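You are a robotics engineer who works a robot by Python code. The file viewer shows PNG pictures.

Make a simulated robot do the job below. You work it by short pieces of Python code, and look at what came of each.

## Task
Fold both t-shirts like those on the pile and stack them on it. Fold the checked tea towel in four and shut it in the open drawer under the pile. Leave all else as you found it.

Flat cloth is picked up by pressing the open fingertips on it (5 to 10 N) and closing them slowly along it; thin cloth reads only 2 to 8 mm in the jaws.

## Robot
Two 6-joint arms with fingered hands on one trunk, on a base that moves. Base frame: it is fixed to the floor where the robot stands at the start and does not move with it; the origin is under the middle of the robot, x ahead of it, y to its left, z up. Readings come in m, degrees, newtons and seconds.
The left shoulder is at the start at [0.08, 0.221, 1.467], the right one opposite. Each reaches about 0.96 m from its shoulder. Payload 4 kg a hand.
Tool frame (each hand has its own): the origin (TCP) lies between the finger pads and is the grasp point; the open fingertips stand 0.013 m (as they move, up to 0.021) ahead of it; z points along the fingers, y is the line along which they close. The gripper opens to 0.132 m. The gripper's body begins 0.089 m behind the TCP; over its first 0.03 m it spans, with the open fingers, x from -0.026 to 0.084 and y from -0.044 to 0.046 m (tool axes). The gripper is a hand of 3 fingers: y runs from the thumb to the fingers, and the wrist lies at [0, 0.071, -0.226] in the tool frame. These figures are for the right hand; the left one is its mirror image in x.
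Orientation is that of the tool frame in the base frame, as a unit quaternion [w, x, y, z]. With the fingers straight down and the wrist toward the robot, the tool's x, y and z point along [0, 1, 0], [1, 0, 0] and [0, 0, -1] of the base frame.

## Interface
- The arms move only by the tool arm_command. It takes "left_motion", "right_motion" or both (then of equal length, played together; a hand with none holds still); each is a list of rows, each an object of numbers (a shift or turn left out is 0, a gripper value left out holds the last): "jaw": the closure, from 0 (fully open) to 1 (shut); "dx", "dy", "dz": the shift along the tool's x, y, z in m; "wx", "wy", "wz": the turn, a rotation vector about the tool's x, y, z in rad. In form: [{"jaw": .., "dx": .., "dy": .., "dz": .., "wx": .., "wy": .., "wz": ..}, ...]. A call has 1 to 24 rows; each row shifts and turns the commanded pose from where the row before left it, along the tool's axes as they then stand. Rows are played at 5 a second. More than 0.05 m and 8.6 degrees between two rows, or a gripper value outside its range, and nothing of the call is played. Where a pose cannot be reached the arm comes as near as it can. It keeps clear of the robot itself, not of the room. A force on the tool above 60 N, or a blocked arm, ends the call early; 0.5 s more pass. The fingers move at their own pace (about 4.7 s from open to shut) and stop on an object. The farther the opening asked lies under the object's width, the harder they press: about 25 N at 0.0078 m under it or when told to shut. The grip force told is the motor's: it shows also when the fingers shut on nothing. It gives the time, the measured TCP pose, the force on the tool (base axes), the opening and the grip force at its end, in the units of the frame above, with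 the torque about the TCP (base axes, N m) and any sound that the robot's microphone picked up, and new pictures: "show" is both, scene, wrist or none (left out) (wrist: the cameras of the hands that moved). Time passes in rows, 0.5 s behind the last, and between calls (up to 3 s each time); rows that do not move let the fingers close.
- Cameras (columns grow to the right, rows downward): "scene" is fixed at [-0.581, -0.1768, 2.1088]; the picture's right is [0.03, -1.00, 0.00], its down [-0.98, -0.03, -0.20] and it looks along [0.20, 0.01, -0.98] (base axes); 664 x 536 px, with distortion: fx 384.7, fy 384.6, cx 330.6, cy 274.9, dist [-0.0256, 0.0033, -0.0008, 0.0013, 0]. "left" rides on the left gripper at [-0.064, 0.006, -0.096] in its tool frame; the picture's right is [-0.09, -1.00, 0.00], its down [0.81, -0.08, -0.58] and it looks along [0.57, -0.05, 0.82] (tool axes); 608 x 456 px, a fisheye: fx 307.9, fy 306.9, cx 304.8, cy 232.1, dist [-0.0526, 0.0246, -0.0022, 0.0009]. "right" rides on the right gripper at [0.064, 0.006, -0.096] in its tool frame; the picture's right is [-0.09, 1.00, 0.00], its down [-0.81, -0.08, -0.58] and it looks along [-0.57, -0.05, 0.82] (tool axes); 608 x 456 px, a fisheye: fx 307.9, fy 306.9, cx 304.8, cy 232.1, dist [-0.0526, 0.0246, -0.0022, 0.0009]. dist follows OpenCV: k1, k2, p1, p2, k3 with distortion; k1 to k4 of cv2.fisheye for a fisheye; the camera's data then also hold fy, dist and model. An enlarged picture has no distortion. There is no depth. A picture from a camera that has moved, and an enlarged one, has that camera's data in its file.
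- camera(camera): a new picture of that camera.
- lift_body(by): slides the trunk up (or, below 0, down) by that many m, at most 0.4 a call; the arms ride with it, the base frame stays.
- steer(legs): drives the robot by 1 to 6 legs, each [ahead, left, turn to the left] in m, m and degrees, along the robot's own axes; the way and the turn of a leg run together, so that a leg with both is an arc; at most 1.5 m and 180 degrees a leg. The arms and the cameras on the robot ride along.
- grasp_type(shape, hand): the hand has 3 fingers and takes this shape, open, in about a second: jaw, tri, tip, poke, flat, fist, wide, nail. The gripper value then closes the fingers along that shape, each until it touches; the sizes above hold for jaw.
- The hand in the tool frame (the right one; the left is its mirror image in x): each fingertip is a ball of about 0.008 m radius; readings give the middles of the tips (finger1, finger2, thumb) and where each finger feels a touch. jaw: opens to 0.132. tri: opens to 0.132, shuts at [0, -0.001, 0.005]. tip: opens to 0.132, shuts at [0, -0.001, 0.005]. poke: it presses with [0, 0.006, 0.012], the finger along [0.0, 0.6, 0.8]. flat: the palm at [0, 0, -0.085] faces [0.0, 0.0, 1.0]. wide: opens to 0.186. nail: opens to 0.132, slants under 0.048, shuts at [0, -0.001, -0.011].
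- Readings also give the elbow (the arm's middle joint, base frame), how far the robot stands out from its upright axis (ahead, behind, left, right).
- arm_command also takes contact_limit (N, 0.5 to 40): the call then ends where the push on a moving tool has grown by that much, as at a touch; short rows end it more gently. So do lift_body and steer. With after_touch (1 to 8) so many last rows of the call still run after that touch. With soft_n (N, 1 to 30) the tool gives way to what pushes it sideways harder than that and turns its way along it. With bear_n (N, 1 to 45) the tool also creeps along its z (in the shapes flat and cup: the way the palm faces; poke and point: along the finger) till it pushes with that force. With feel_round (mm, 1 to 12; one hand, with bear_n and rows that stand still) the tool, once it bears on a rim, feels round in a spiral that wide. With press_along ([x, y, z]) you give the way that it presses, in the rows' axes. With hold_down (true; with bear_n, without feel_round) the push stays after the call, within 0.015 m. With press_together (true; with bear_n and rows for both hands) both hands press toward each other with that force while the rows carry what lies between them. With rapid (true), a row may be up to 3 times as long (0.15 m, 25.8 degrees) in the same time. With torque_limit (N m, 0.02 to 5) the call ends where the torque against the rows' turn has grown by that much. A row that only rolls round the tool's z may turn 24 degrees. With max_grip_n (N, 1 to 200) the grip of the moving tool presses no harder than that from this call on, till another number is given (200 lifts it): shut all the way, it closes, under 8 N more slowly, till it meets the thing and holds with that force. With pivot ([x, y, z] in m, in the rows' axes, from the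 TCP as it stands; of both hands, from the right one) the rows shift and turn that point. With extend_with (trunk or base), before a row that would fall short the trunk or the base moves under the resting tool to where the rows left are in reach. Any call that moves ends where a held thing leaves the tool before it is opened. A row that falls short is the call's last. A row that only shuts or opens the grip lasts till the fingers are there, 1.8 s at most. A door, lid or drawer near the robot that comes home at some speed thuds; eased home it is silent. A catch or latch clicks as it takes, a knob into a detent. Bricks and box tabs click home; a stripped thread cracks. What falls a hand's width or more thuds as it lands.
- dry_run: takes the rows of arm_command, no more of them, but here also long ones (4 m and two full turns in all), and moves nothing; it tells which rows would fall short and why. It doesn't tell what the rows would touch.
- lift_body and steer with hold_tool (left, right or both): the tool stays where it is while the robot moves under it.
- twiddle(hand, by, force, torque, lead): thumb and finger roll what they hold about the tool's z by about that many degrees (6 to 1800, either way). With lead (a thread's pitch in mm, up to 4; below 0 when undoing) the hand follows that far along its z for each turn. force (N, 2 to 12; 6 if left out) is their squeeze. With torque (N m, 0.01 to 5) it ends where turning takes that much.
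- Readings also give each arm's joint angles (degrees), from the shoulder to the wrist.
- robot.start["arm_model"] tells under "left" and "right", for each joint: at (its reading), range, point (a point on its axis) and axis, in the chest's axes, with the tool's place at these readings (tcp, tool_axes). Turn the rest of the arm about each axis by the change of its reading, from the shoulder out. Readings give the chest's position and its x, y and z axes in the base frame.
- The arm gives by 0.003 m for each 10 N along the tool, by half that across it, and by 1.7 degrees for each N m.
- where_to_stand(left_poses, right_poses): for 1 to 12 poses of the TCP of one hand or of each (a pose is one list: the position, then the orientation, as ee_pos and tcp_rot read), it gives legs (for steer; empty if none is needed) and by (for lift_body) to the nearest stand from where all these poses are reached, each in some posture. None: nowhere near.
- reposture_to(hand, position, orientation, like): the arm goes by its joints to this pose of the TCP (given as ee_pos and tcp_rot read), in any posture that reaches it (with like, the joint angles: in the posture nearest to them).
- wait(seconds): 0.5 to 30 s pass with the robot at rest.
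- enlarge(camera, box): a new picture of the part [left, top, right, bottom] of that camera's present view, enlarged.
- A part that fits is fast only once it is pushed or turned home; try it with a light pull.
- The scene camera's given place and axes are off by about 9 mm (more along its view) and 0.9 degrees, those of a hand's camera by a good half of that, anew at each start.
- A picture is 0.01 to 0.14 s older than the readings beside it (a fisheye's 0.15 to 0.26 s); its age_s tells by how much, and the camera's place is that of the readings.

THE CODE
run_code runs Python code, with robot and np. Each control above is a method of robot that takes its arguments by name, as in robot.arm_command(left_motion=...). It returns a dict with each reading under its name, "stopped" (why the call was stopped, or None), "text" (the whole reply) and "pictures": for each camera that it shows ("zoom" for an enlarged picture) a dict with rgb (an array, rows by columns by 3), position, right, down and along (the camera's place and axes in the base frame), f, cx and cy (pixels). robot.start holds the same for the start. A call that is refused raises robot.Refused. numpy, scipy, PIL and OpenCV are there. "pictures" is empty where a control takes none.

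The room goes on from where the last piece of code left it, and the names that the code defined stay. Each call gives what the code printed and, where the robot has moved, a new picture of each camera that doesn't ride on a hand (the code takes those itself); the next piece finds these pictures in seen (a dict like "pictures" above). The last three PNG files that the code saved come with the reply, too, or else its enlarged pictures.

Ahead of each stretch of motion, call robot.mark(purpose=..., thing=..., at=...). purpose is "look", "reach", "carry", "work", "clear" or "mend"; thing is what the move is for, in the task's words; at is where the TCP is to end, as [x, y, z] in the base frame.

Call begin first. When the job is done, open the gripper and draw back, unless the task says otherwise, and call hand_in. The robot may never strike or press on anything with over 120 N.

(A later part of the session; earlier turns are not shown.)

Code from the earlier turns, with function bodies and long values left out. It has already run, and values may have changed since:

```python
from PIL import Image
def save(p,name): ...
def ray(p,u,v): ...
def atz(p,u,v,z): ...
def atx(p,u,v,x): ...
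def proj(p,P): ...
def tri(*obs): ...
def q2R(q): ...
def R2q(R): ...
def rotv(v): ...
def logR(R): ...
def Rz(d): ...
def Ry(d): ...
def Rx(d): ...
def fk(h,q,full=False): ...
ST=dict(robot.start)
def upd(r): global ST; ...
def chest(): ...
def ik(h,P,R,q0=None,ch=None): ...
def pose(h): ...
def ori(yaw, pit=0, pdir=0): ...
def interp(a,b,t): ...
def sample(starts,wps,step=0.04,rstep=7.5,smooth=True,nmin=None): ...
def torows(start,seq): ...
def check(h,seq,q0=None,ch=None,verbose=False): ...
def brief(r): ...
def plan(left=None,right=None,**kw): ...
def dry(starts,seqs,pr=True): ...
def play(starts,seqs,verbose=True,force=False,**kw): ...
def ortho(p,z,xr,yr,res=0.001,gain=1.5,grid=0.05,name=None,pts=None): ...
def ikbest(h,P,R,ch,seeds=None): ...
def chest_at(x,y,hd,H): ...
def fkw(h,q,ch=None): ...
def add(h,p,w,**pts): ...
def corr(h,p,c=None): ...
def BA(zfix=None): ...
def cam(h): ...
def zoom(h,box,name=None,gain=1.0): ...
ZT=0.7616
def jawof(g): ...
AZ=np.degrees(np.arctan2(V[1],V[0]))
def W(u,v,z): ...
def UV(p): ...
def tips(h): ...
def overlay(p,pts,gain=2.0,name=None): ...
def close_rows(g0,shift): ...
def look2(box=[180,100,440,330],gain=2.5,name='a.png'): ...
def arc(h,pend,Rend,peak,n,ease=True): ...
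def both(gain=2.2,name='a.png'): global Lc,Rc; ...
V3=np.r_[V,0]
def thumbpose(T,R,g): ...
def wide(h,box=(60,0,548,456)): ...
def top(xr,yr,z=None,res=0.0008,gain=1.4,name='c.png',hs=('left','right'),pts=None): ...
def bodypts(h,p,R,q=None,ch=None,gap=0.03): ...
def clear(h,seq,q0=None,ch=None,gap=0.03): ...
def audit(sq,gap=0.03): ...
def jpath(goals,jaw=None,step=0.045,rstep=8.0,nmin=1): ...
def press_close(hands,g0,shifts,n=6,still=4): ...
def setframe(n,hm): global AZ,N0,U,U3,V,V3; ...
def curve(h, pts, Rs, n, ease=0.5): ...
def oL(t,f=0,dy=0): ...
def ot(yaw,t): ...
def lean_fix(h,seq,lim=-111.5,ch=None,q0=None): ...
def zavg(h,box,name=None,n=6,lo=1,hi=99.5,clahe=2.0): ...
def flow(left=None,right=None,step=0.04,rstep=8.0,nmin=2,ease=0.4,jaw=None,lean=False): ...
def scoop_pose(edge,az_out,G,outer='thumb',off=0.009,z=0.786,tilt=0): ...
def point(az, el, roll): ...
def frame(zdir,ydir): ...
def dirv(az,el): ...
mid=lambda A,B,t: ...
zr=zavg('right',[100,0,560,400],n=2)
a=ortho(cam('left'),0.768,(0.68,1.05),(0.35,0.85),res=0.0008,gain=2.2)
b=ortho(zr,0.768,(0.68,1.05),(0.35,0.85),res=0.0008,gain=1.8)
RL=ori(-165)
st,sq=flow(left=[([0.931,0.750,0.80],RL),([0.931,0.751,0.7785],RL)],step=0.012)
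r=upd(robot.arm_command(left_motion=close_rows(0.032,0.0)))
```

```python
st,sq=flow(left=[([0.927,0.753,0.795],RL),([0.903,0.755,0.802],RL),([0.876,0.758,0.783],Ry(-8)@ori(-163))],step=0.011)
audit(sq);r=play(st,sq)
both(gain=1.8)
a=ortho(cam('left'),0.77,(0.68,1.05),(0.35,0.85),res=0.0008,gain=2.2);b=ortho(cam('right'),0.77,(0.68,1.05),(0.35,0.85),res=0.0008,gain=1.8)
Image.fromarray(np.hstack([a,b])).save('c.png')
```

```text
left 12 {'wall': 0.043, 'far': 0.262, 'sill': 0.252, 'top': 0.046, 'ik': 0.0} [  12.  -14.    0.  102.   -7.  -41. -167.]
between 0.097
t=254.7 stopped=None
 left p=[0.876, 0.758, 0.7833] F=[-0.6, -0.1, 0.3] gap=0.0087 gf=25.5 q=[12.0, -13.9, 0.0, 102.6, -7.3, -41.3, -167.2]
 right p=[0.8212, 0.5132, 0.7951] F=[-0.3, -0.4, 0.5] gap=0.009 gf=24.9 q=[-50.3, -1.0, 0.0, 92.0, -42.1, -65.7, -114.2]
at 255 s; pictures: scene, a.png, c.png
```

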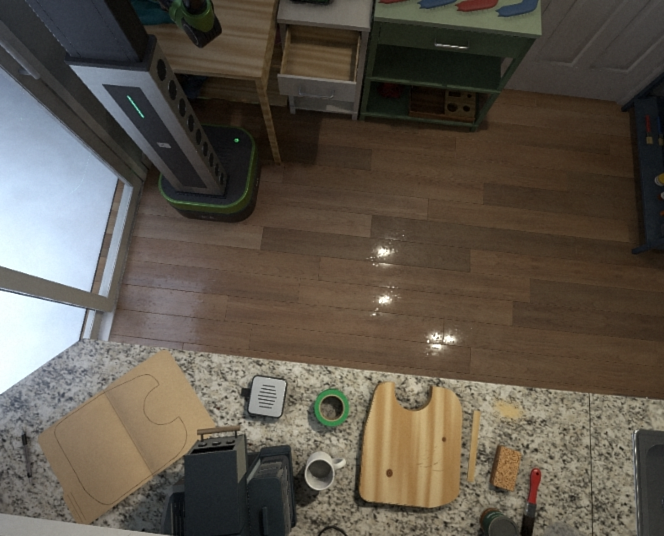

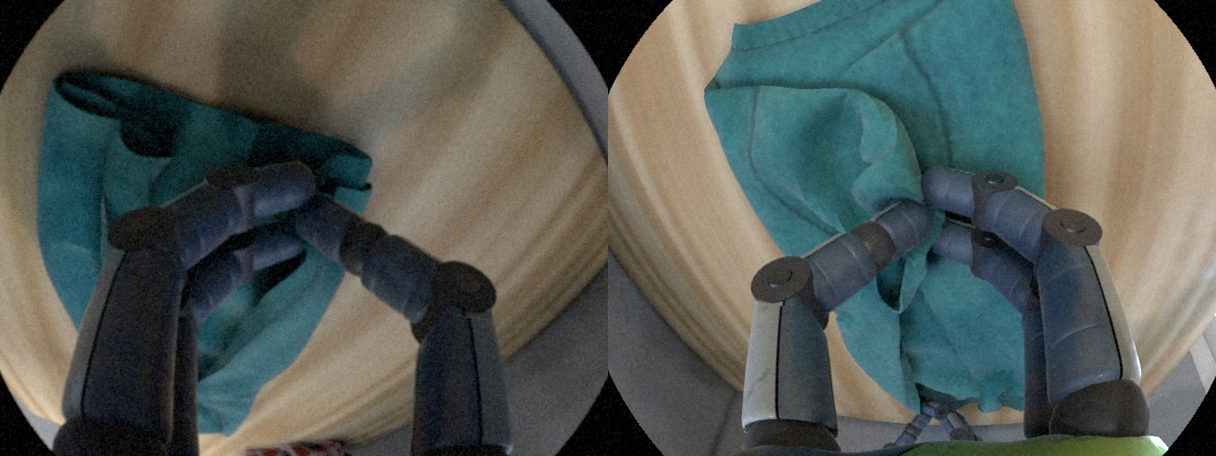

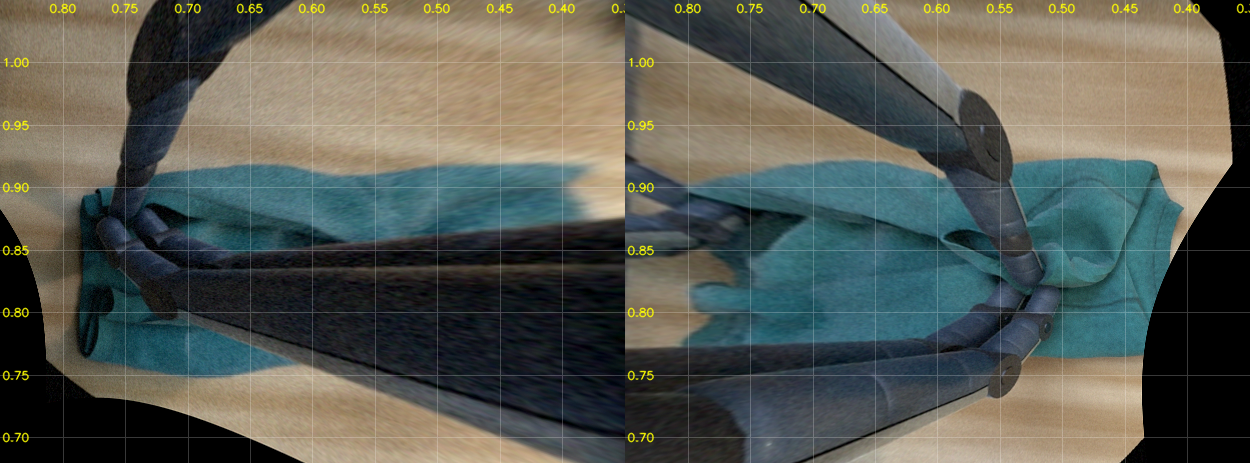

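```python
wp={}
for h,Rn,zt,sw in(('left',Ry(5)@ori(-163),0.7815,0.04),('right',Ry(5)@ori(170),0.789,0.05)):
    T=tips(h)[2];print(h,T)
    T0=T.copy();T0[2]=zt+0.002
    T1=T0-V3*sw;T1[2]=zt
    if h=='left': Rn2=Ry(5)@ori(-160)
    else: Rn2=Rn
    wp[h]=[(thumbpose(T0,Rn,0.03),Rn,jawof(0.03)),(thumbpose(T1,Rn2,0.03)+[0,0,0.002],Rn2)]
st,sq=plan(**wp,step=[0.01,0.009],nmin=[6,5],smooth=False)
audit(sq);r=play(st,sq)
robot.mark(purpose='reach',thing='teal t-shirt, hem',at=[0.83,0.77,0.79])
pl,Rl=pose('left');pr,Rr=pose('right')
st,sq=flow(left=[(pl+[0,0,0.04],ori(-150)),([0.83,0.755,0.875],ori(-90))],right=[(pr+[0,0,0.05],Rr),([0.88,0.40,0.94],ori(165,5,60))],step=0.03,jaw={'left':0.034})
audit(sq);r=play(st,sq)
both(gain=1.8)
a=ortho(cam('left'),0.772,(0.68,1.0),(0.35,0.85),res=0.0008,gain=2.2);b=ortho(cam('right'),0.772,(0.68,1.0),(0.35,0.85),res=0.0008,gain=1.8)
Image.fromarray(np.hstack([a,b])).save('c.png')
za=zavg('left',[150,0,450,280],'b.png',n=4)
```

```text
left [0.8809 0.76   0.7841]
right [0.8252 0.5132 0.7969]
left 12 {'wall': 0.044, 'far': 0.326, 'sill': 0.309, 'top': 0.05, 'ik': 0.0} [  10.  -15.    0.  107.  -11.  -59. -164.]
right 12 {'wall': 0.314, 'far': 0.36, 'sill': 0.35, 'top': 0.061, 'ik': 0.0} [ -52.   -3.    0.   97.  -31.  -77. -119.]
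between 0.091
t=258.5 stopped=None
 left p=[0.8186, 0.7511, 0.7893] F=[-0.1, -0.2, 0.5] gap=0.0304 gf=0.0 q=[10.3, -15.3, 0.0, 107.6, -10.5, -58.2, -164.3]
 right p=[0.7525, 0.5158, 0.7971] F=[0.5, 0.3, 0.8] gap=0.0288 gf=0.0 q=[-52.4, -3.0, 0.0, 97.4, -30.4, -76.7, -119.4]
left 12 {'wall': 0.054, 'far': 0.373, 'sill': 0.323, 'top': 0.068, 'ik': 0.0} [   2.   -6.    0.  112.  -41. -104.  -99.]
right 12 {'wall': 0.32, 'far': 0.288, 'sill': 0.258, 'top': 0.081, 'ik': 0.0} [ -27.    2.    0.  115.  -21.  -81. -143.]
between 0.093
t=261.8 stopped=None
 left p=[0.8301, 0.7552, 0.8747] F=[-0.6, -0.3, 0.3] gap=0.0338 gf=0.0 q=[2.0, -6.0, 0.0, 112.7, -41.2, -103.7, -99.4]
 right p=[0.8795, 0.3997, 0.9402] F=[-0.3, -0.3, 0.0] gap=0.0288 gf=0.0 q=[-27.4, 1.3, 0.0, 115.7, -21.9, -81.1, -143.3]
at 262 s; pictures: scene, a.png, c.png, b.png
```

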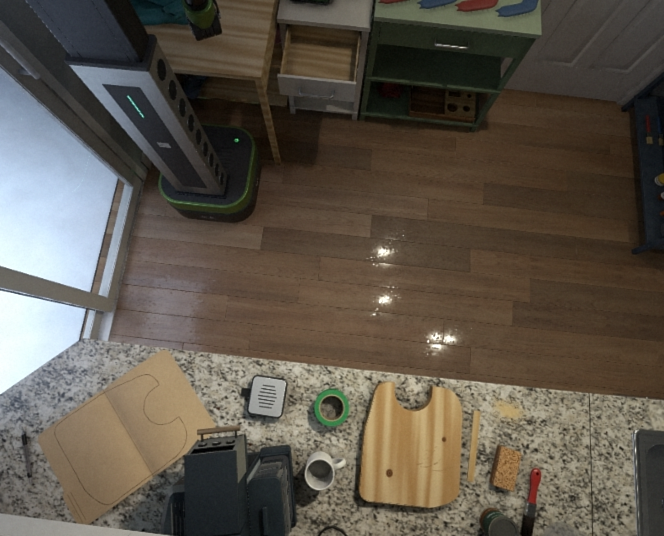

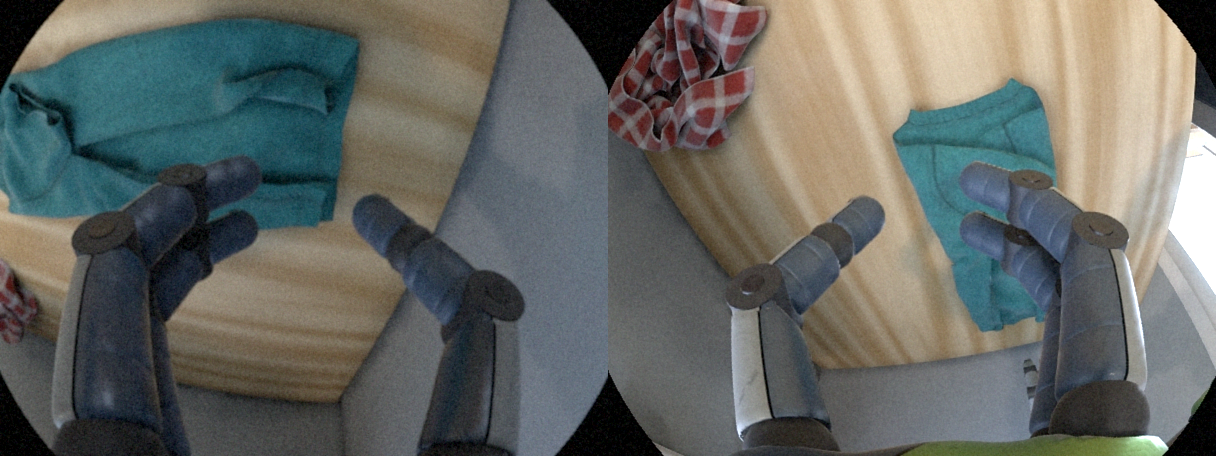

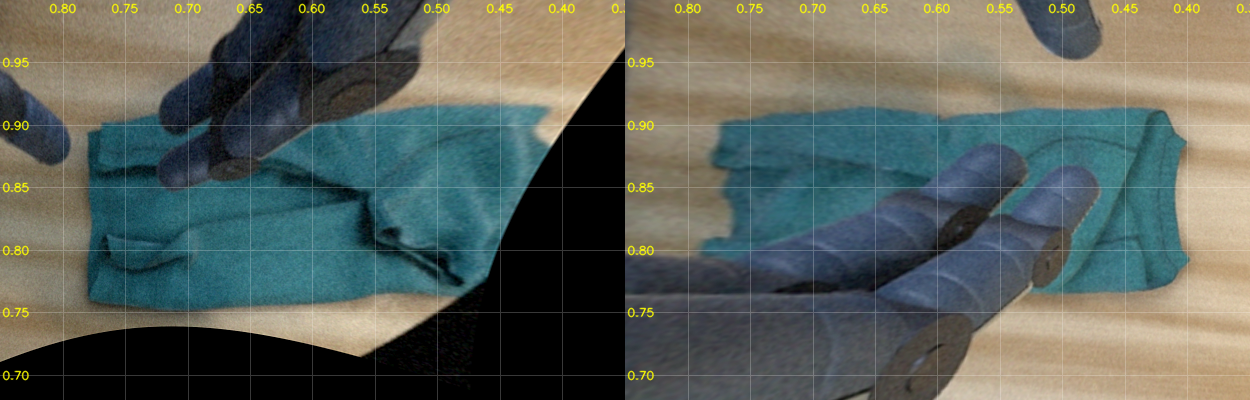

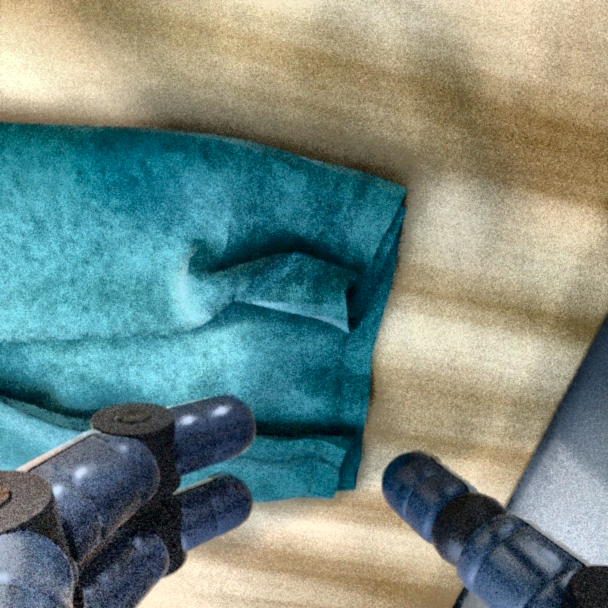

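```python
for uv,z in[((372,370),0.765),((382,320),0.765),((406,188),0.77),((355,490),0.77),((350,332),0.775),((345,437),0.772)]: print(atz(za,*uv,z))
print(atz(Rc,303,109,0.765),atz(Rc,402,78,0.765),atz(Rc,284,137,0.772))
setframe([0.835,0.400],[0.830,0.779]);print(AZ)
c,C=chest();print(c)
def oL(t,f=0,dy=0): return Ry(-f)@ori(AZ-90-dy,t,AZ+90)
for H in(1.45,1.48,1.51):
    ch=(np.r_[c[:2],H],C);print(H)
    for p,R in[(W(0.345,0,0.775),oL(-3)),(W(0.21,0,0.885),oL(4,4,2)),(W(0.135,0,0.87),oL(8,7,3)),(W(0.07,0,0.83),oL(12,6,2)),(W(0.042,0,0.80),oL(14,3,0))]:
        q,e=ik('left',p,R,ch=ch);print('  ',q.round(),round(e,4))
```

```text
[0.8309 0.7798 0.765 ]
[0.8083 0.7803 0.765 ]
[0.7607 0.7799 0.77  ]
[0.8971 0.7811 0.77  ]
[0.8125 0.7659 0.775 ]
[0.8641 0.7709 0.772 ]
[0.8871 0.4029 0.765 ] [0.7918 0.4005 0.765 ] [0.9123 0.4207 0.772 ]
0.7558371483538414
[0.3993 0.4808 1.4165]
1.45
   [  2.  -5.   0.  90. -37. -87. -85.] 0.0
   [ -24.   -2.    0.  104.  -45. -114.  -76.] 0.0
   [ -36.    3.    0.   94.  -46. -115.  -65.] 0.0112
   [ -43.   13.    0.   73.  -43. -115.  -52.] 0.0145
   [ -45.   23.    0.   53.  -38. -115.  -44.] 0.0038
1.48
   [  2.  -4.   0.  84. -37. -83. -82.] 0.0
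   [ -24.   -2.    0.   99.  -43. -110.  -72.] 0.0
   [ -36.    4.    0.   88.  -45. -115.  -60.] 0.0
   [ -43.   16.    0.   65.  -41. -114.  -47.] 0.0
   [ -45.   26.    0.   43.  -36. -110.  -39.] 0.0
1.51
   [  2.  -3.   0.  77. -38. -79. -78.] 0.0
   [ -24.   -2.    0.   94.  -42. -107.  -69.] 0.0
   [ -36.    5.    0.   82.  -43. -111.  -56.] 0.0
   [ -43.   18.    0.   57.  -39. -110.  -43.] 0.0
   [ -45.   32.    0.   26.  -34. -101.  -32.] 0.0
at 262 s; pictures: none, as the robot has not moved
```

```python
r=upd(robot.lift_body(by=0.08))
G=0.034
pL,RL=scoop_pose([0.831,0.780],90.7,G,off=0.008,z=0.786,tilt=2);RL=ori(AZ-90,2,AZ-90)
st,sq=flow(left=[(pL+[0,0,0.03],RL),(pL,RL)],step=0.028)
audit(sq);r=play(st,sq,verbose=False)
r=upd(robot.arm_command(left_motion=[{}]*6,bear_n=8));print(tips('left'),r['left_force'])
r=press_close(['left'],G,{'left':0.015},n=8,still=0)
zavg('left',[130,60,490,380],'b.png',n=3);print(UV(pose('left')[0]))
```

```text
left 8 {'wall': 0.058, 'far': 0.372, 'sill': 0.322, 'top': 0.055, 'ik': 0.0} [  4.  -4.   0.  82. -39. -81. -83.]
between 0.194
[[0.8189 0.7364 0.772 ]
 [0.8433 0.7365 0.7722]
 [0.831  0.7877 0.7714]] [-2.0, -0.7, 8.0]
t=269.9 stopped=None
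 left p=[0.8316, 0.7472, 0.7739] F=[-0.5, 2.2, 8.7] gap=0.0065 gf=24.9 q=[1.7, -2.9, 0.0, 79.3, -38.8, -81.5, -79.3]
 right p=[0.8788, 0.3999, 1.0204] F=[0.2, -0.5, 0.2] gap=0.0288 gf=0.1 q=[-27.5, 1.3, 0.0, 115.8, -21.9, -81.2, -143.3]
[0.3472 0.0012]
at 270 s; pictures: scene, b.png
```

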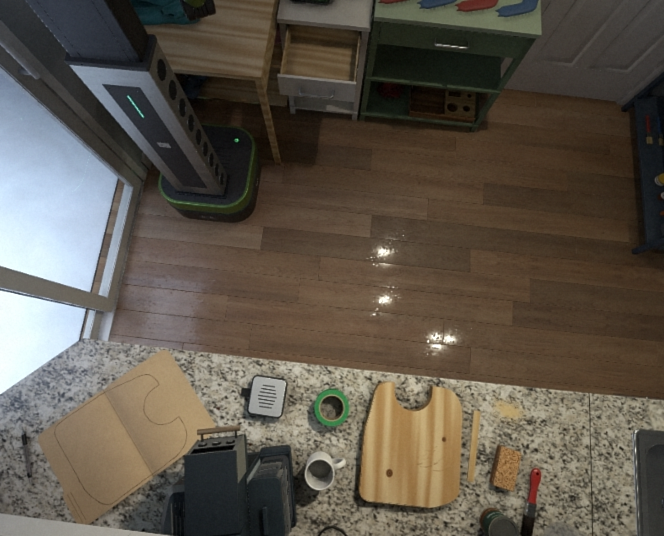

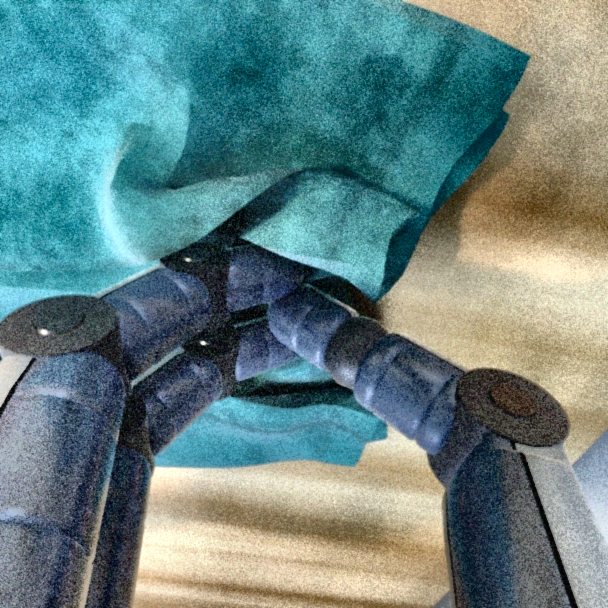

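```python
import inspect
print(pose('left'), pose('right'))
both()
```

```text
(array([0.8316, 0.7472, 0.7739]), array([[ 0.9999,  0.0161, -0.0058],
       [ 0.0159, -0.9995, -0.028 ],
       [-0.0062,  0.0279, -0.9996]])) (array([0.8788, 0.3999, 1.0204]), array([[-0.2593, -0.9647,  0.0449],
       [-0.9626,  0.262 ,  0.0696],
       [-0.0789, -0.0252, -0.9966]]))
at 270 s; pictures: a.png
```

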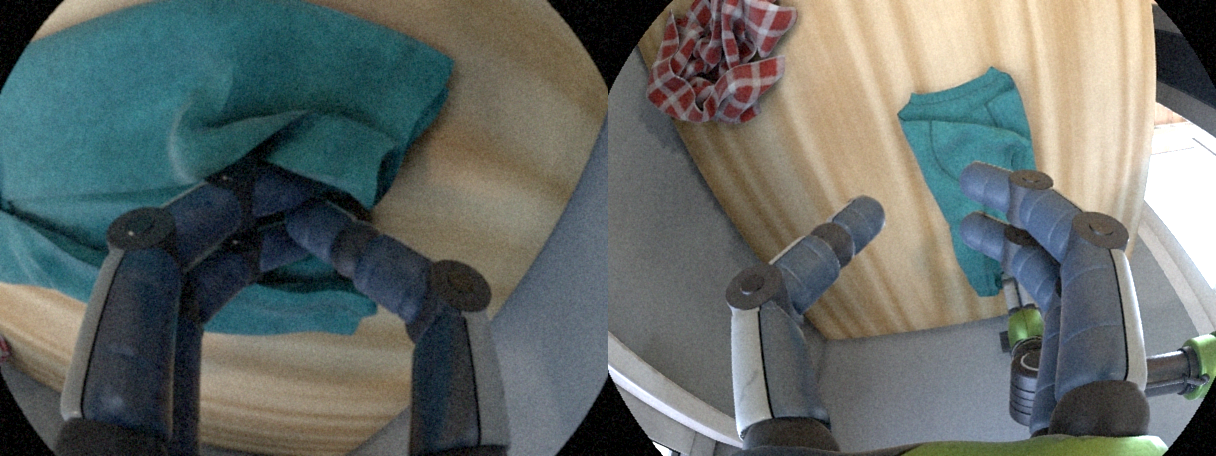

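```python
print(AZ, W(0.29,0,0.855), W(0.042,0,0.8))
print(ST['left_joint angles'],ST['right_joint angles'])
```

```text
0.7558371483538414 [0.8312 0.69   0.855 ] [0.8344 0.442  0.8   ]
[1.7, -2.9, 0.0, 79.3, -38.8, -81.5, -79.3] [-27.5, 1.3, 0.0, 115.8, -21.9, -81.2, -143.3]
at 270 s; pictures: none, as the robot has not moved
```

```python
st,sq=jpath({'right':[np.array([14,6,0,125,5,-88,-20.]),np.array([8,8,0,112,25,-85,125.])]})
n=len(sq['right']);print(n)
for i in range(0,n,4): print(i,sq['right'][i][0].round(3))
print(sq['right'][-1][0], sq['right'][-1][1].round(2))
pts=[W(0.335,0,0.805),W(0.29,0,0.855),W(0.21,0,0.885),W(0.135,0,0.87),W(0.07,0,0.83),W(0.042,0,0.80)]
Rs=[oL(0,0,0),oL(1,1,1),oL(4,4,2),oL(8,7,3),oL(12,6,2),oL(14,3,0)]
sq['left']=curve('left',pts,Rs,n,0.4);st['left']=pose('left')
audit(sq);print(check('left',sq['left']));print(dry(st,sq))
for i in range(0,n,3): print(i,sq['left'][i][0].round(3))
```

```text
39
0 [0.888 0.393 1.028]
4 [0.928 0.357 1.065]
8 [0.968 0.304 1.11 ]
12 [0.998 0.236 1.158]
16 [1.014 0.168 1.201]
20 [1.02  0.123 1.227]
24 [1.018 0.094 1.222]
28 [1.006 0.08  1.186]
32 [0.987 0.095 1.131]
36 [0.963 0.144 1.075]
[0.9494 0.1802 1.0506] [[ 0.67 -0.72  0.18]
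 [-0.7  -0.69 -0.18]
 [ 0.25 -0.   -0.97]]
left 39 {'wall': 0.075, 'far': 0.351, 'sill': 0.301, 'top': 0.05, 'ik': 0.0} [ -45.   29.    0.   35.  -35. -106.  -36.]
right 39 {'wall': 0.454, 'far': 0.172, 'sill': 0.168, 'top': 0.286, 'ik': 0.0} [  8.   8.   0. 112.  25. -85. 125.]
between 0.131
(0.0, np.float64(4.8), array([ -45.,   29.,    0.,   35.,  -35., -106.,  -36.]), array([ -45.,   -5.,    0.,   35.,  -44., -113.,  -80.]), array([  1.,  29.,   0.,  97., -35., -83., -36.]))
True
0 [0.831 0.746 0.78 ]
3 [0.831 0.737 0.8  ]
6 [0.831 0.723 0.824]
9 [0.831 0.7   0.848]
12 [0.831 0.673 0.865]
15 [0.832 0.641 0.879]
18 [0.832 0.606 0.885]
21 [0.833 0.573 0.88 ]
24 [0.833 0.54  0.872]
27 [0.834 0.51  0.859]
30 [0.834 0.484 0.841]
33 [0.834 0.464 0.825]
36 [0.834 0.449 0.809]
at 270 s; pictures: scene
```

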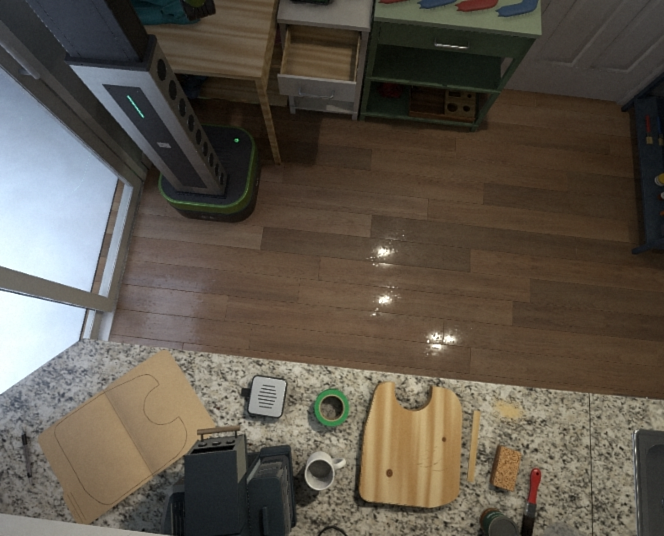

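```python
robot.mark(purpose='work',thing='teal t-shirt: fold the hem up to the collar',at=W(0.042,0,0.80).tolist())
SQ=sq
s1={h:SQ[h][:10] for h in SQ}
r=play(st,s1)
both()
```

```text
t=272.6 stopped=None
 left p=[0.8298, 0.7, 0.8449] F=[-0.3, 0.1, -0.1] gap=0.0043 gf=25.1 q=[-7.8, -6.0, 0.0, 94.2, -40.0, -95.2, -79.5]
 right p=[0.9773, 0.2863, 1.1217] F=[0.0, -5.3, -1.4] gap=0.0288 gf=0.0 q=[-0.7, 3.8, 0.0, 122.4, -8.0, -85.7, -88.7]
at 273 s; pictures: scene, a.png
```

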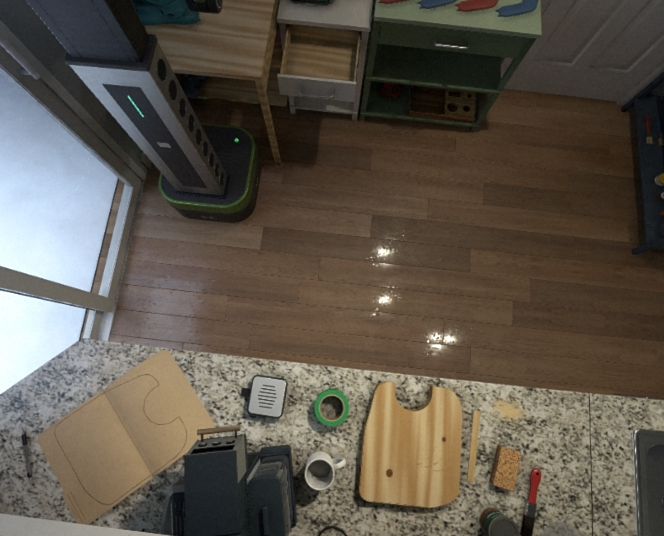

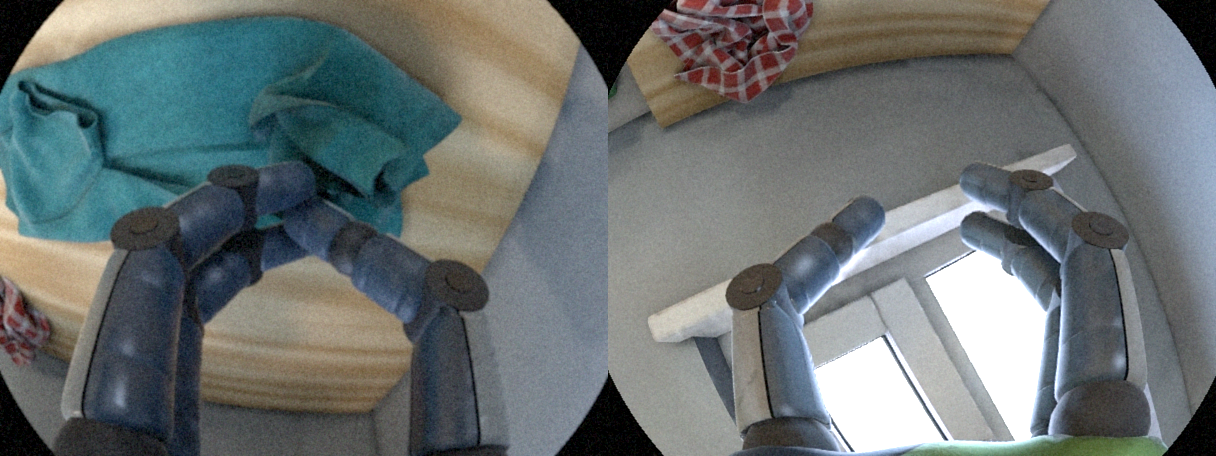

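```python
p=zavg('left',[160,20,480,260],'a.png',n=6)
p=zoom('scene',[100,0,260,80],'b.png',gain=2.0)
print(tips('left'))
r=robot.wait(seconds=0.5) if False else None
print(ST['text'][:1500])
```

```text
[[0.8185 0.694  0.8413]
 [0.8414 0.6966 0.8427]
 [0.8295 0.7009 0.8464]]
time_s: 272.6
left_ee_pos: [0.8298, 0.7, 0.8449]
left_tcp_rot: [-0.004, 1.0, -0.002, 0.008]
left_force: [-0.3, 0.1, -0.1]
left_ft_torque: [-0.03, -0.04, 0.0]
left_finger_gap: 0.0043
left_finger_force: 25.1
left_shape: jaw
left_fingertips: [[-0.0113, 0.0061, 0.0034], [0.0116, 0.0034, 0.0024], [-0.0003, -0.0009, -0.0015]]
left_joint angles: [-7.8, -6.0, 0.0, 94.2, -40.0, -95.2, -79.5]
left_elbow: [0.49, 0.696, 1.119]
right_ee_pos: [0.9773, 0.2863, 1.1217]
right_tcp_rot: [0.342, -0.066, 0.903, 0.252]
right_force: [0.0, -5.3, -1.4]
right_ft_torque: [0.71, -0.11, 0.47]
right_finger_gap: 0.0288
right_finger_force: 0.0
right_shape: jaw
right_fingertips: [[0.0124, 0.023, 0.0057], [-0.0113, 0.023, 0.0062], [-0.0003, -0.0245, 0.0034]]
right_joint angles: [-0.7, 3.8, 0.0, 122.4, -8.0, -85.7, -88.7]
right_elbow: [0.525, 0.251, 1.124]
left joints allow a turn about the tool's z of: [80.0, -40.0]
right joints allow a turn about the tool's z of: [40.0, -70.0]
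trunk travel left (down, up): [-0.749, 0.091]
robot x, y, heading: [0.3991, 0.4803, -3.9]
stands out: [0.62, 0.29, 0.3, 0.29]
chest position: [0.3996, 0.4802, 1.4959]
chest axes: [[0.9978, -0.0662, -0.0018], [0.0662, 0.9978, 0.0], [0.0018, -0.0001, 1.0]]
at 273 s; pictures: a.png, b.png
```

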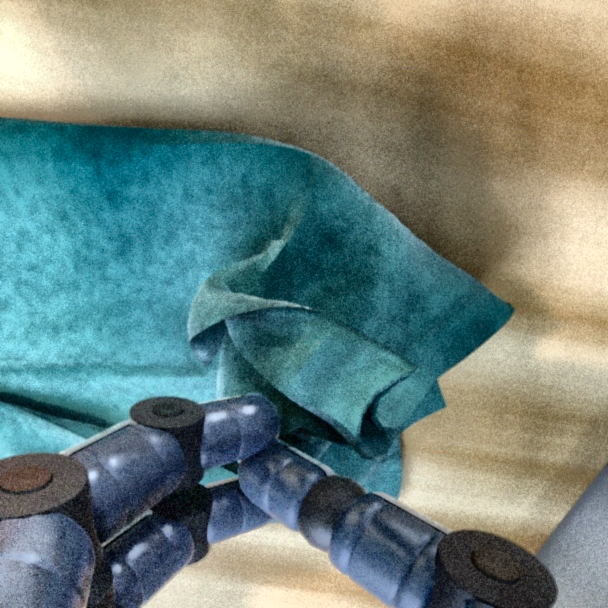

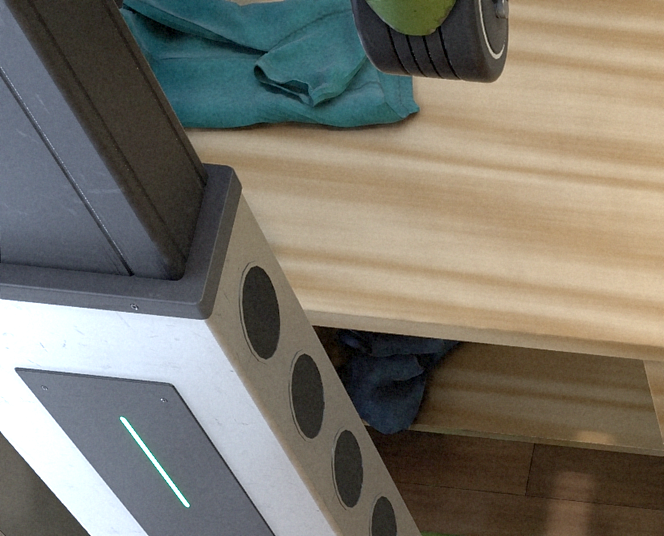

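```python
p=cam('left')
im=ortho(p,ZT+0.004,(0.70,1.0),(0.40,0.88),res=0.0006,gain=2.5,name='c.png')
z=zavg('left',[240,110,420,250],'a.png',n=8)
print(p['position'],p['along'])
Image.fromarray(np.asarray(robot.start['pictures']['scene']['rgb'])[0:160,100:400]).resize((900,480),Image.LANCZOS).save('b.png')
```

```text
[0.7663 0.6927 0.9373] [ 0.593   0.0573 -0.8032]
at 273 s; pictures: c.png, a.png, b.png
```

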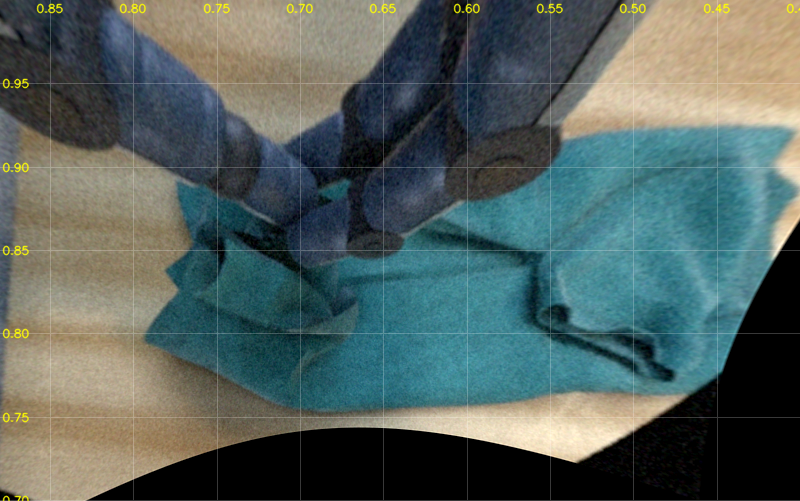

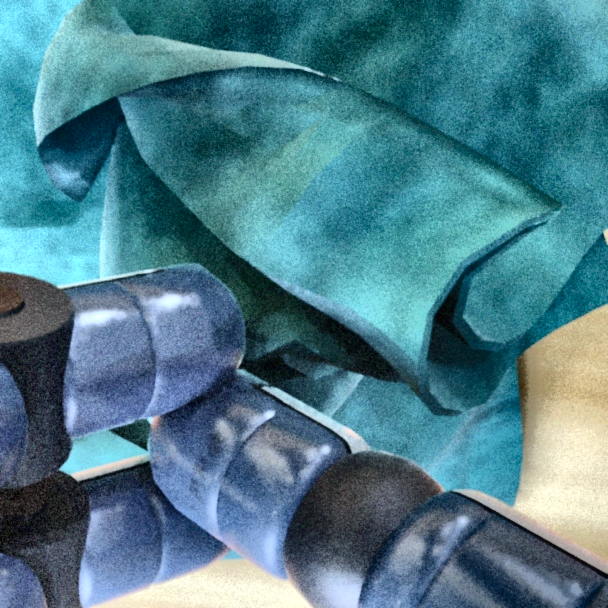

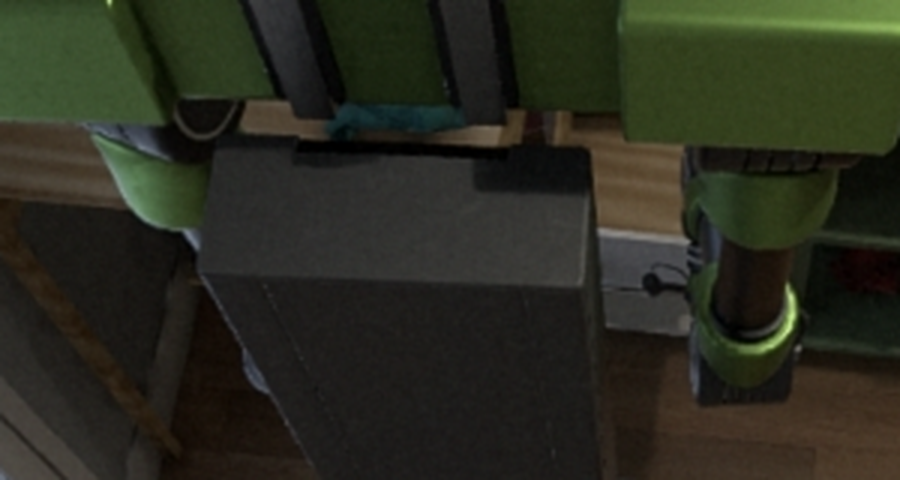

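```python
robot.mark(purpose='mend',thing='teal t-shirt: hem slipped from the pinch, take it anew',at=[0.825,0.745,0.90])
st,sq=flow(left=[([0.825,0.745,0.90],ori(-90,0,0))],jaw={'left':0.07},nmin=6)
audit(sq)
r=play(st,sq)
r=upd(robot.wait(seconds=1.0));brief(r)
p=zavg('left',[130,10,480,300],'a.png',n=6)
p=cam('left');im=ortho(p,ZT+0.006,(0.70,1.0),(0.55,0.88),res=0.0005,gain=2.5,name='c.png')
```

```text
left 6 {'wall': 0.076, 'far': 0.374, 'sill': 0.324, 'top': 0.123, 'ik': 0.0} [  0.  -7.   0. 105. -40. -98. -92.]
between 0.284
t=274.6 stopped=None
 left p=[0.8254, 0.7451, 0.8999] F=[-0.6, -0.2, 0.5] gap=0.0694 gf=0.1 q=[0.1, -7.4, 0.0, 104.9, -40.6, -98.2, -91.7]
 right p=[0.9773, 0.2865, 1.1213] F=[0.1, -4.8, -1.6] gap=0.0288 gf=0.1 q=[-0.7, 3.8, 0.0, 122.4, -8.0, -85.7, -88.8]
t=275.6 stopped=None
 left p=[0.8252, 0.745, 0.9001] F=[-0.6, -0.2, 0.2] gap=0.0694 gf=0.1 q=[0.0, -7.5, 0.0, 104.9, -40.6, -98.2, -91.7]
 right p=[0.9771, 0.2865, 1.1215] F=[-0.2, -4.9, -1.2] gap=0.0288 gf=0.1 q=[-0.7, 3.8, 0.0, 122.4, -8.0, -85.7, -88.8]
at 276 s; pictures: scene, a.png, c.png
```

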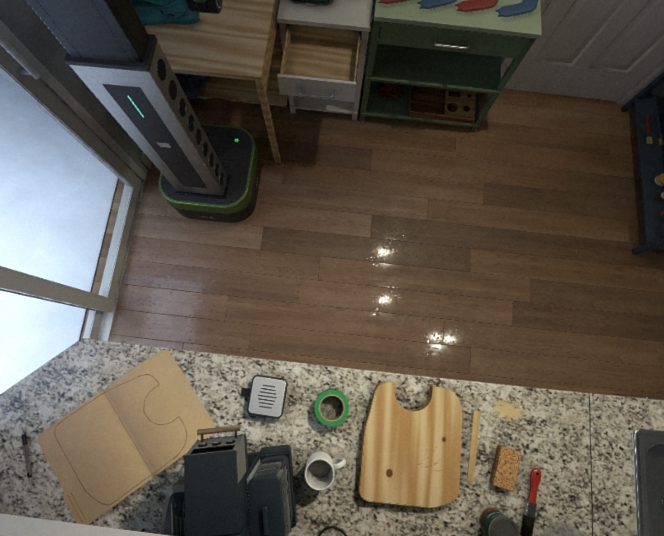

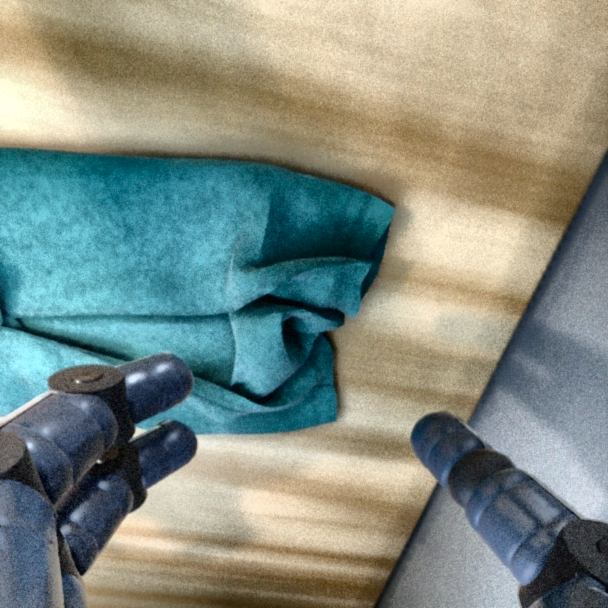

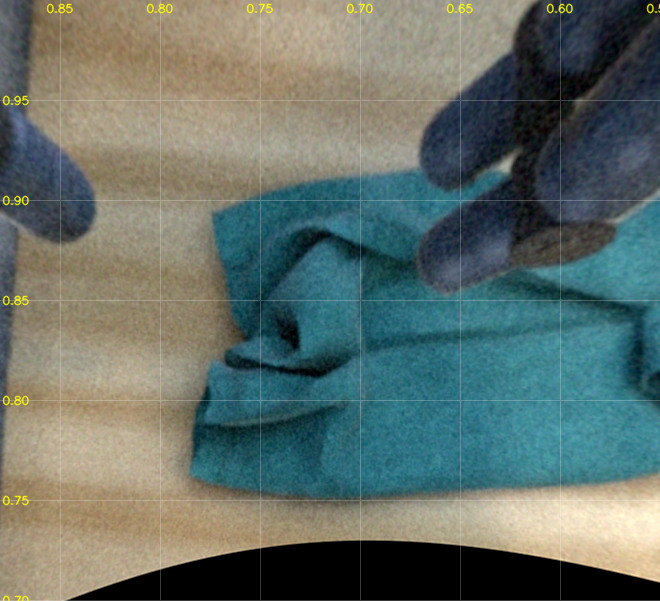

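```python
z2=zavg('left',[235,95,365,225],'a.png',n=10)
print(Lc['position'],z['position'],z2['position'])
Image.fromarray((np.clip(z['rgb']/np.percentile(z['rgb'],99.5),0,1)**0.8*255).astype('uint8')).save('b.png')
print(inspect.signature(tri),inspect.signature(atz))
```

```text
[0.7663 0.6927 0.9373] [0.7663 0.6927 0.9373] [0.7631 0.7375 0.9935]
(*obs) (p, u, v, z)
at 276 s; pictures: a.png, b.png
```

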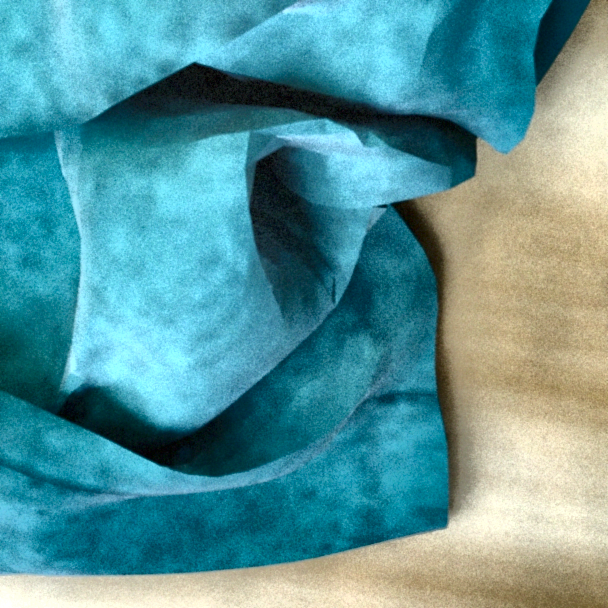

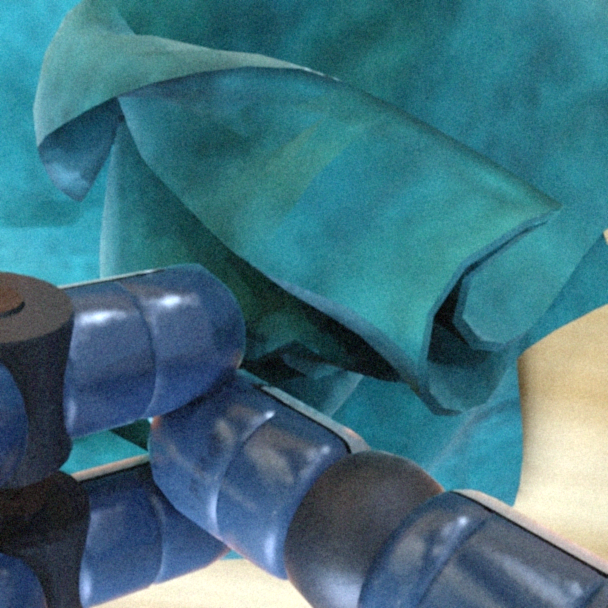

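```python
robot.mark(purpose='mend',thing='teal t-shirt: take the hem anew',at=[0.83,0.752,0.786])
st,sq=flow(left=[([0.83,0.755,0.835],ori(-89,0,0))],jaw={'left':0.044},nmin=5)
r=play(st,sq)
z3=zavg('left',[225,70,425,270],'a.png',n=10)
p=cam('left');im=ortho(p,ZT+0.008,(0.73,0.95),(0.62,0.84),res=0.0004,gain=3,name='c.png',grid=0.02)
```

```text
t=277.0 stopped=None
 left p=[0.8301, 0.7551, 0.8343] F=[-0.3, -0.1, 0.5] gap=0.0428 gf=0.1 q=[2.1, -6.0, 0.0, 92.7, -39.7, -88.8, -85.9]
 right p=[0.9771, 0.2866, 1.1214] F=[0.0, -5.1, -1.5] gap=0.0288 gf=0.0 q=[-0.7, 3.8, 0.0, 122.4, -8.0, -85.7, -88.8]
at 277 s; pictures: scene, a.png, c.png
```

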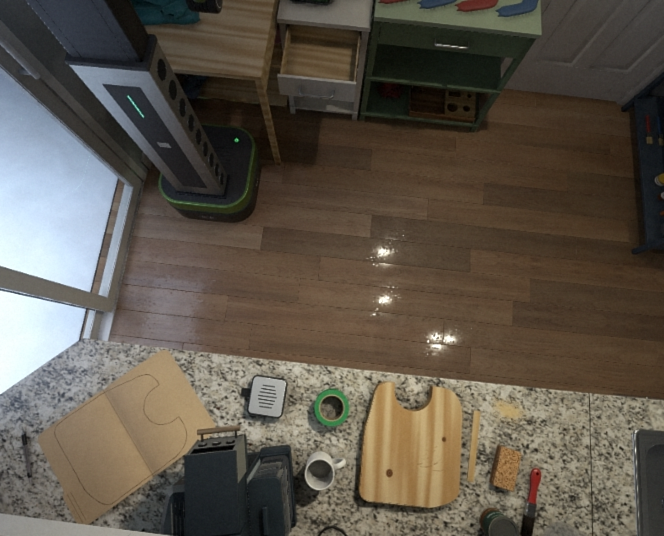

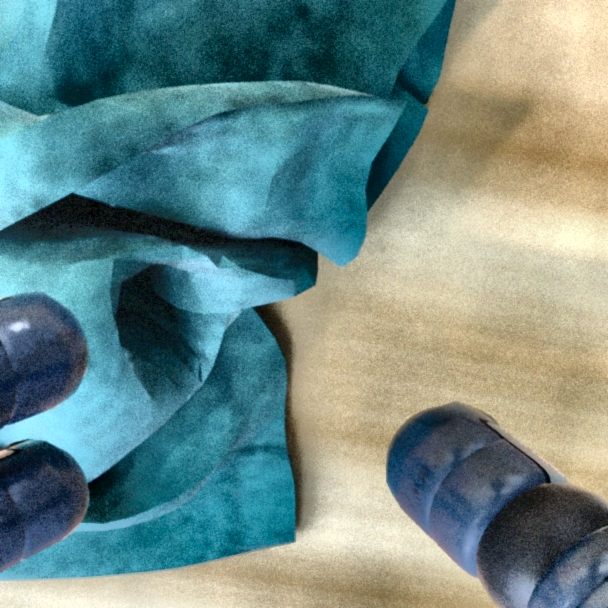

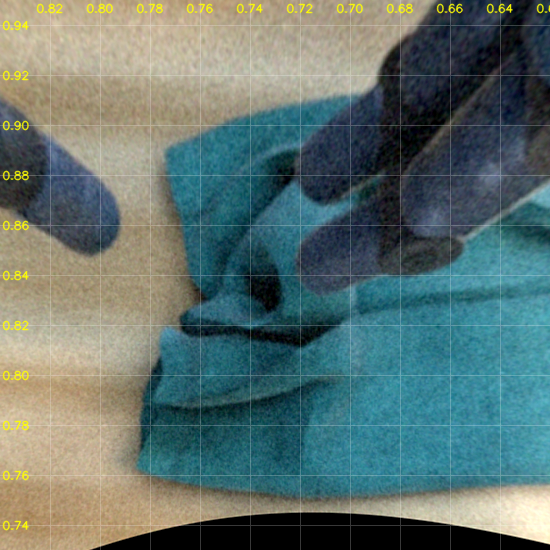

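```python
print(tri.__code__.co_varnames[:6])
pairs={'nearflap corner':((510,150),(345,264)),'flap peak':((195,63),(72,193)),'mid hem a':((476,177),(316,284)),'mid hem b':((385,207),(252,307)),'far corner':((447,527),(295,541)),'dent top':((250,133),(115,262)),'far hem mid':((436,392),(288,447)),'dent bottom':((335,305),(202,382)),'ridge':((325,118),(222,255))}
for k,(a,b) in pairs.items():
    print(k,tri((z2,*a),(z3,*b)))
```

```text
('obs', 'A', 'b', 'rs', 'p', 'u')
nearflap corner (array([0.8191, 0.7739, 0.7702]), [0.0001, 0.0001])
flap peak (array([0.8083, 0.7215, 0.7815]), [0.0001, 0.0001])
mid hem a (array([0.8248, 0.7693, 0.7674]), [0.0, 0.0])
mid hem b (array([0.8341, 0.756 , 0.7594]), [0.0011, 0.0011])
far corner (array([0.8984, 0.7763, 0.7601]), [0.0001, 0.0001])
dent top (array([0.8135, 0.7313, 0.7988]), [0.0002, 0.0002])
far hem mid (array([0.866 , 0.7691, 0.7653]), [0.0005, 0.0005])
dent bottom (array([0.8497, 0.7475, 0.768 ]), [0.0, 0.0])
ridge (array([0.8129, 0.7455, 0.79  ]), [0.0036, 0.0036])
at 277 s; pictures: none, as the robot has not moved
```

```python
st,sq=flow(left=[([0.830,0.766,0.803],ori(-89,0,0)),([0.830,0.7575,0.786],ori(-89,0,0))],jaw={'left':0.028},nmin=6)
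r=play(st,sq)
r=upd(robot.arm_command(left_motion=[{}]*6,bear_n=7.5));brief(r)
z4=zavg('left',[215,90,415,290],'a.png',n=8)
print(tips('left'))
```

```text
t=278.7 stopped=None
 left p=[0.8296, 0.7575, 0.7864] F=[-0.3, 0.2, 0.5] gap=0.0288 gf=0.1 q=[2.2, -4.1, 0.0, 82.3, -40.6, -82.8, -80.2]
 right p=[0.9771, 0.2865, 1.1214] F=[0.1, -4.8, -1.7] gap=0.0288 gf=0.0 q=[-0.7, 3.8, 0.0, 122.4, -8.0, -85.7, -88.8]
t=280.1 stopped=None
 left p=[0.8304, 0.7571, 0.7787] F=[-1.0, -0.3, 4.8] gap=0.0291 gf=0.0 q=[2.2, -3.6, 0.0, 80.4, -40.6, -81.7, -79.3]
 right p=[0.9769, 0.2865, 1.1215] F=[0.0, -4.8, -1.5] gap=0.0288 gf=0.1 q=[-0.7, 3.8, 0.0, 122.4, -8.0, -85.7, -88.8]
[[0.8192 0.7367 0.7747]
 [0.8425 0.7361 0.7739]
 [0.8293 0.7806 0.7738]]
at 280 s; pictures: scene, a.png
```

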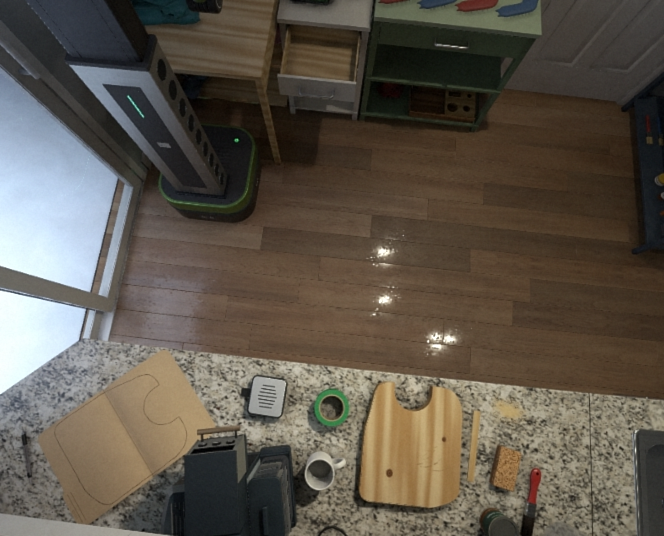

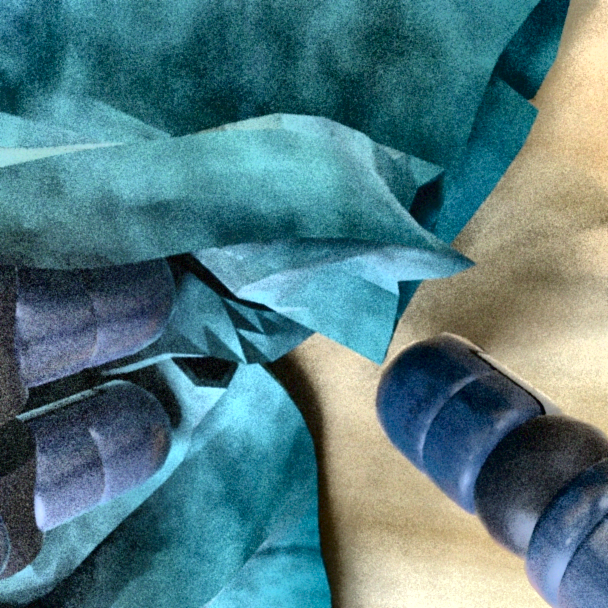

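```python
r=upd(robot.arm_command(left_motion=[dict(wx=-0.025)]*3,bear_n=7.5,pivot=[0,0.022,0.005]));brief(r);print(tips('left'))
r=press_close(['left'],0.029,{'left':0.011},n=7.5,still=1)
print(tips('left'),ST['left_fingertips'])
z4=zavg('left',[215,90,415,290],'a.png',n=8)
```

```text
t=281.2 stopped=None
 left p=[0.8304, 0.7576, 0.7773] F=[-1.5, 0.9, 6.8] gap=0.0282 gf=0.1 q=[5.3, -3.7, 0.0, 81.2, -36.4, -79.7, -83.0]
 right p=[0.9769, 0.2866, 1.1215] F=[-0.1, -4.8, -1.5] gap=0.0288 gf=0.0 q=[-0.7, 3.8, 0.0, 122.3, -8.0, -85.7, -88.8]
[[0.8185 0.7359 0.7738]
 [0.8429 0.7358 0.7744]
 [0.8293 0.7806 0.7705]]
t=283.3 stopped=None
 left p=[0.8308, 0.7464, 0.7745] F=[-0.6, 1.6, 7.0] gap=0.0096 gf=25.2 q=[3.2, -3.5, 0.0, 80.5, -36.5, -80.4, -81.0]
 right p=[0.9768, 0.2865, 1.1215] F=[0.2, -4.9, -1.4] gap=0.0288 gf=0.1 q=[-0.7, 3.8, 0.0, 122.4, -8.0, -85.7, -88.8]
[[0.819  0.742  0.7739]
 [0.8431 0.741  0.7731]
 [0.8298 0.7507 0.7754]] [[-0.0119, 0.0041, 0.0009], [0.0122, 0.0055, 0.0018], [-0.0009, -0.0042, -0.0012]]
at 283 s; pictures: scene, a.png
```

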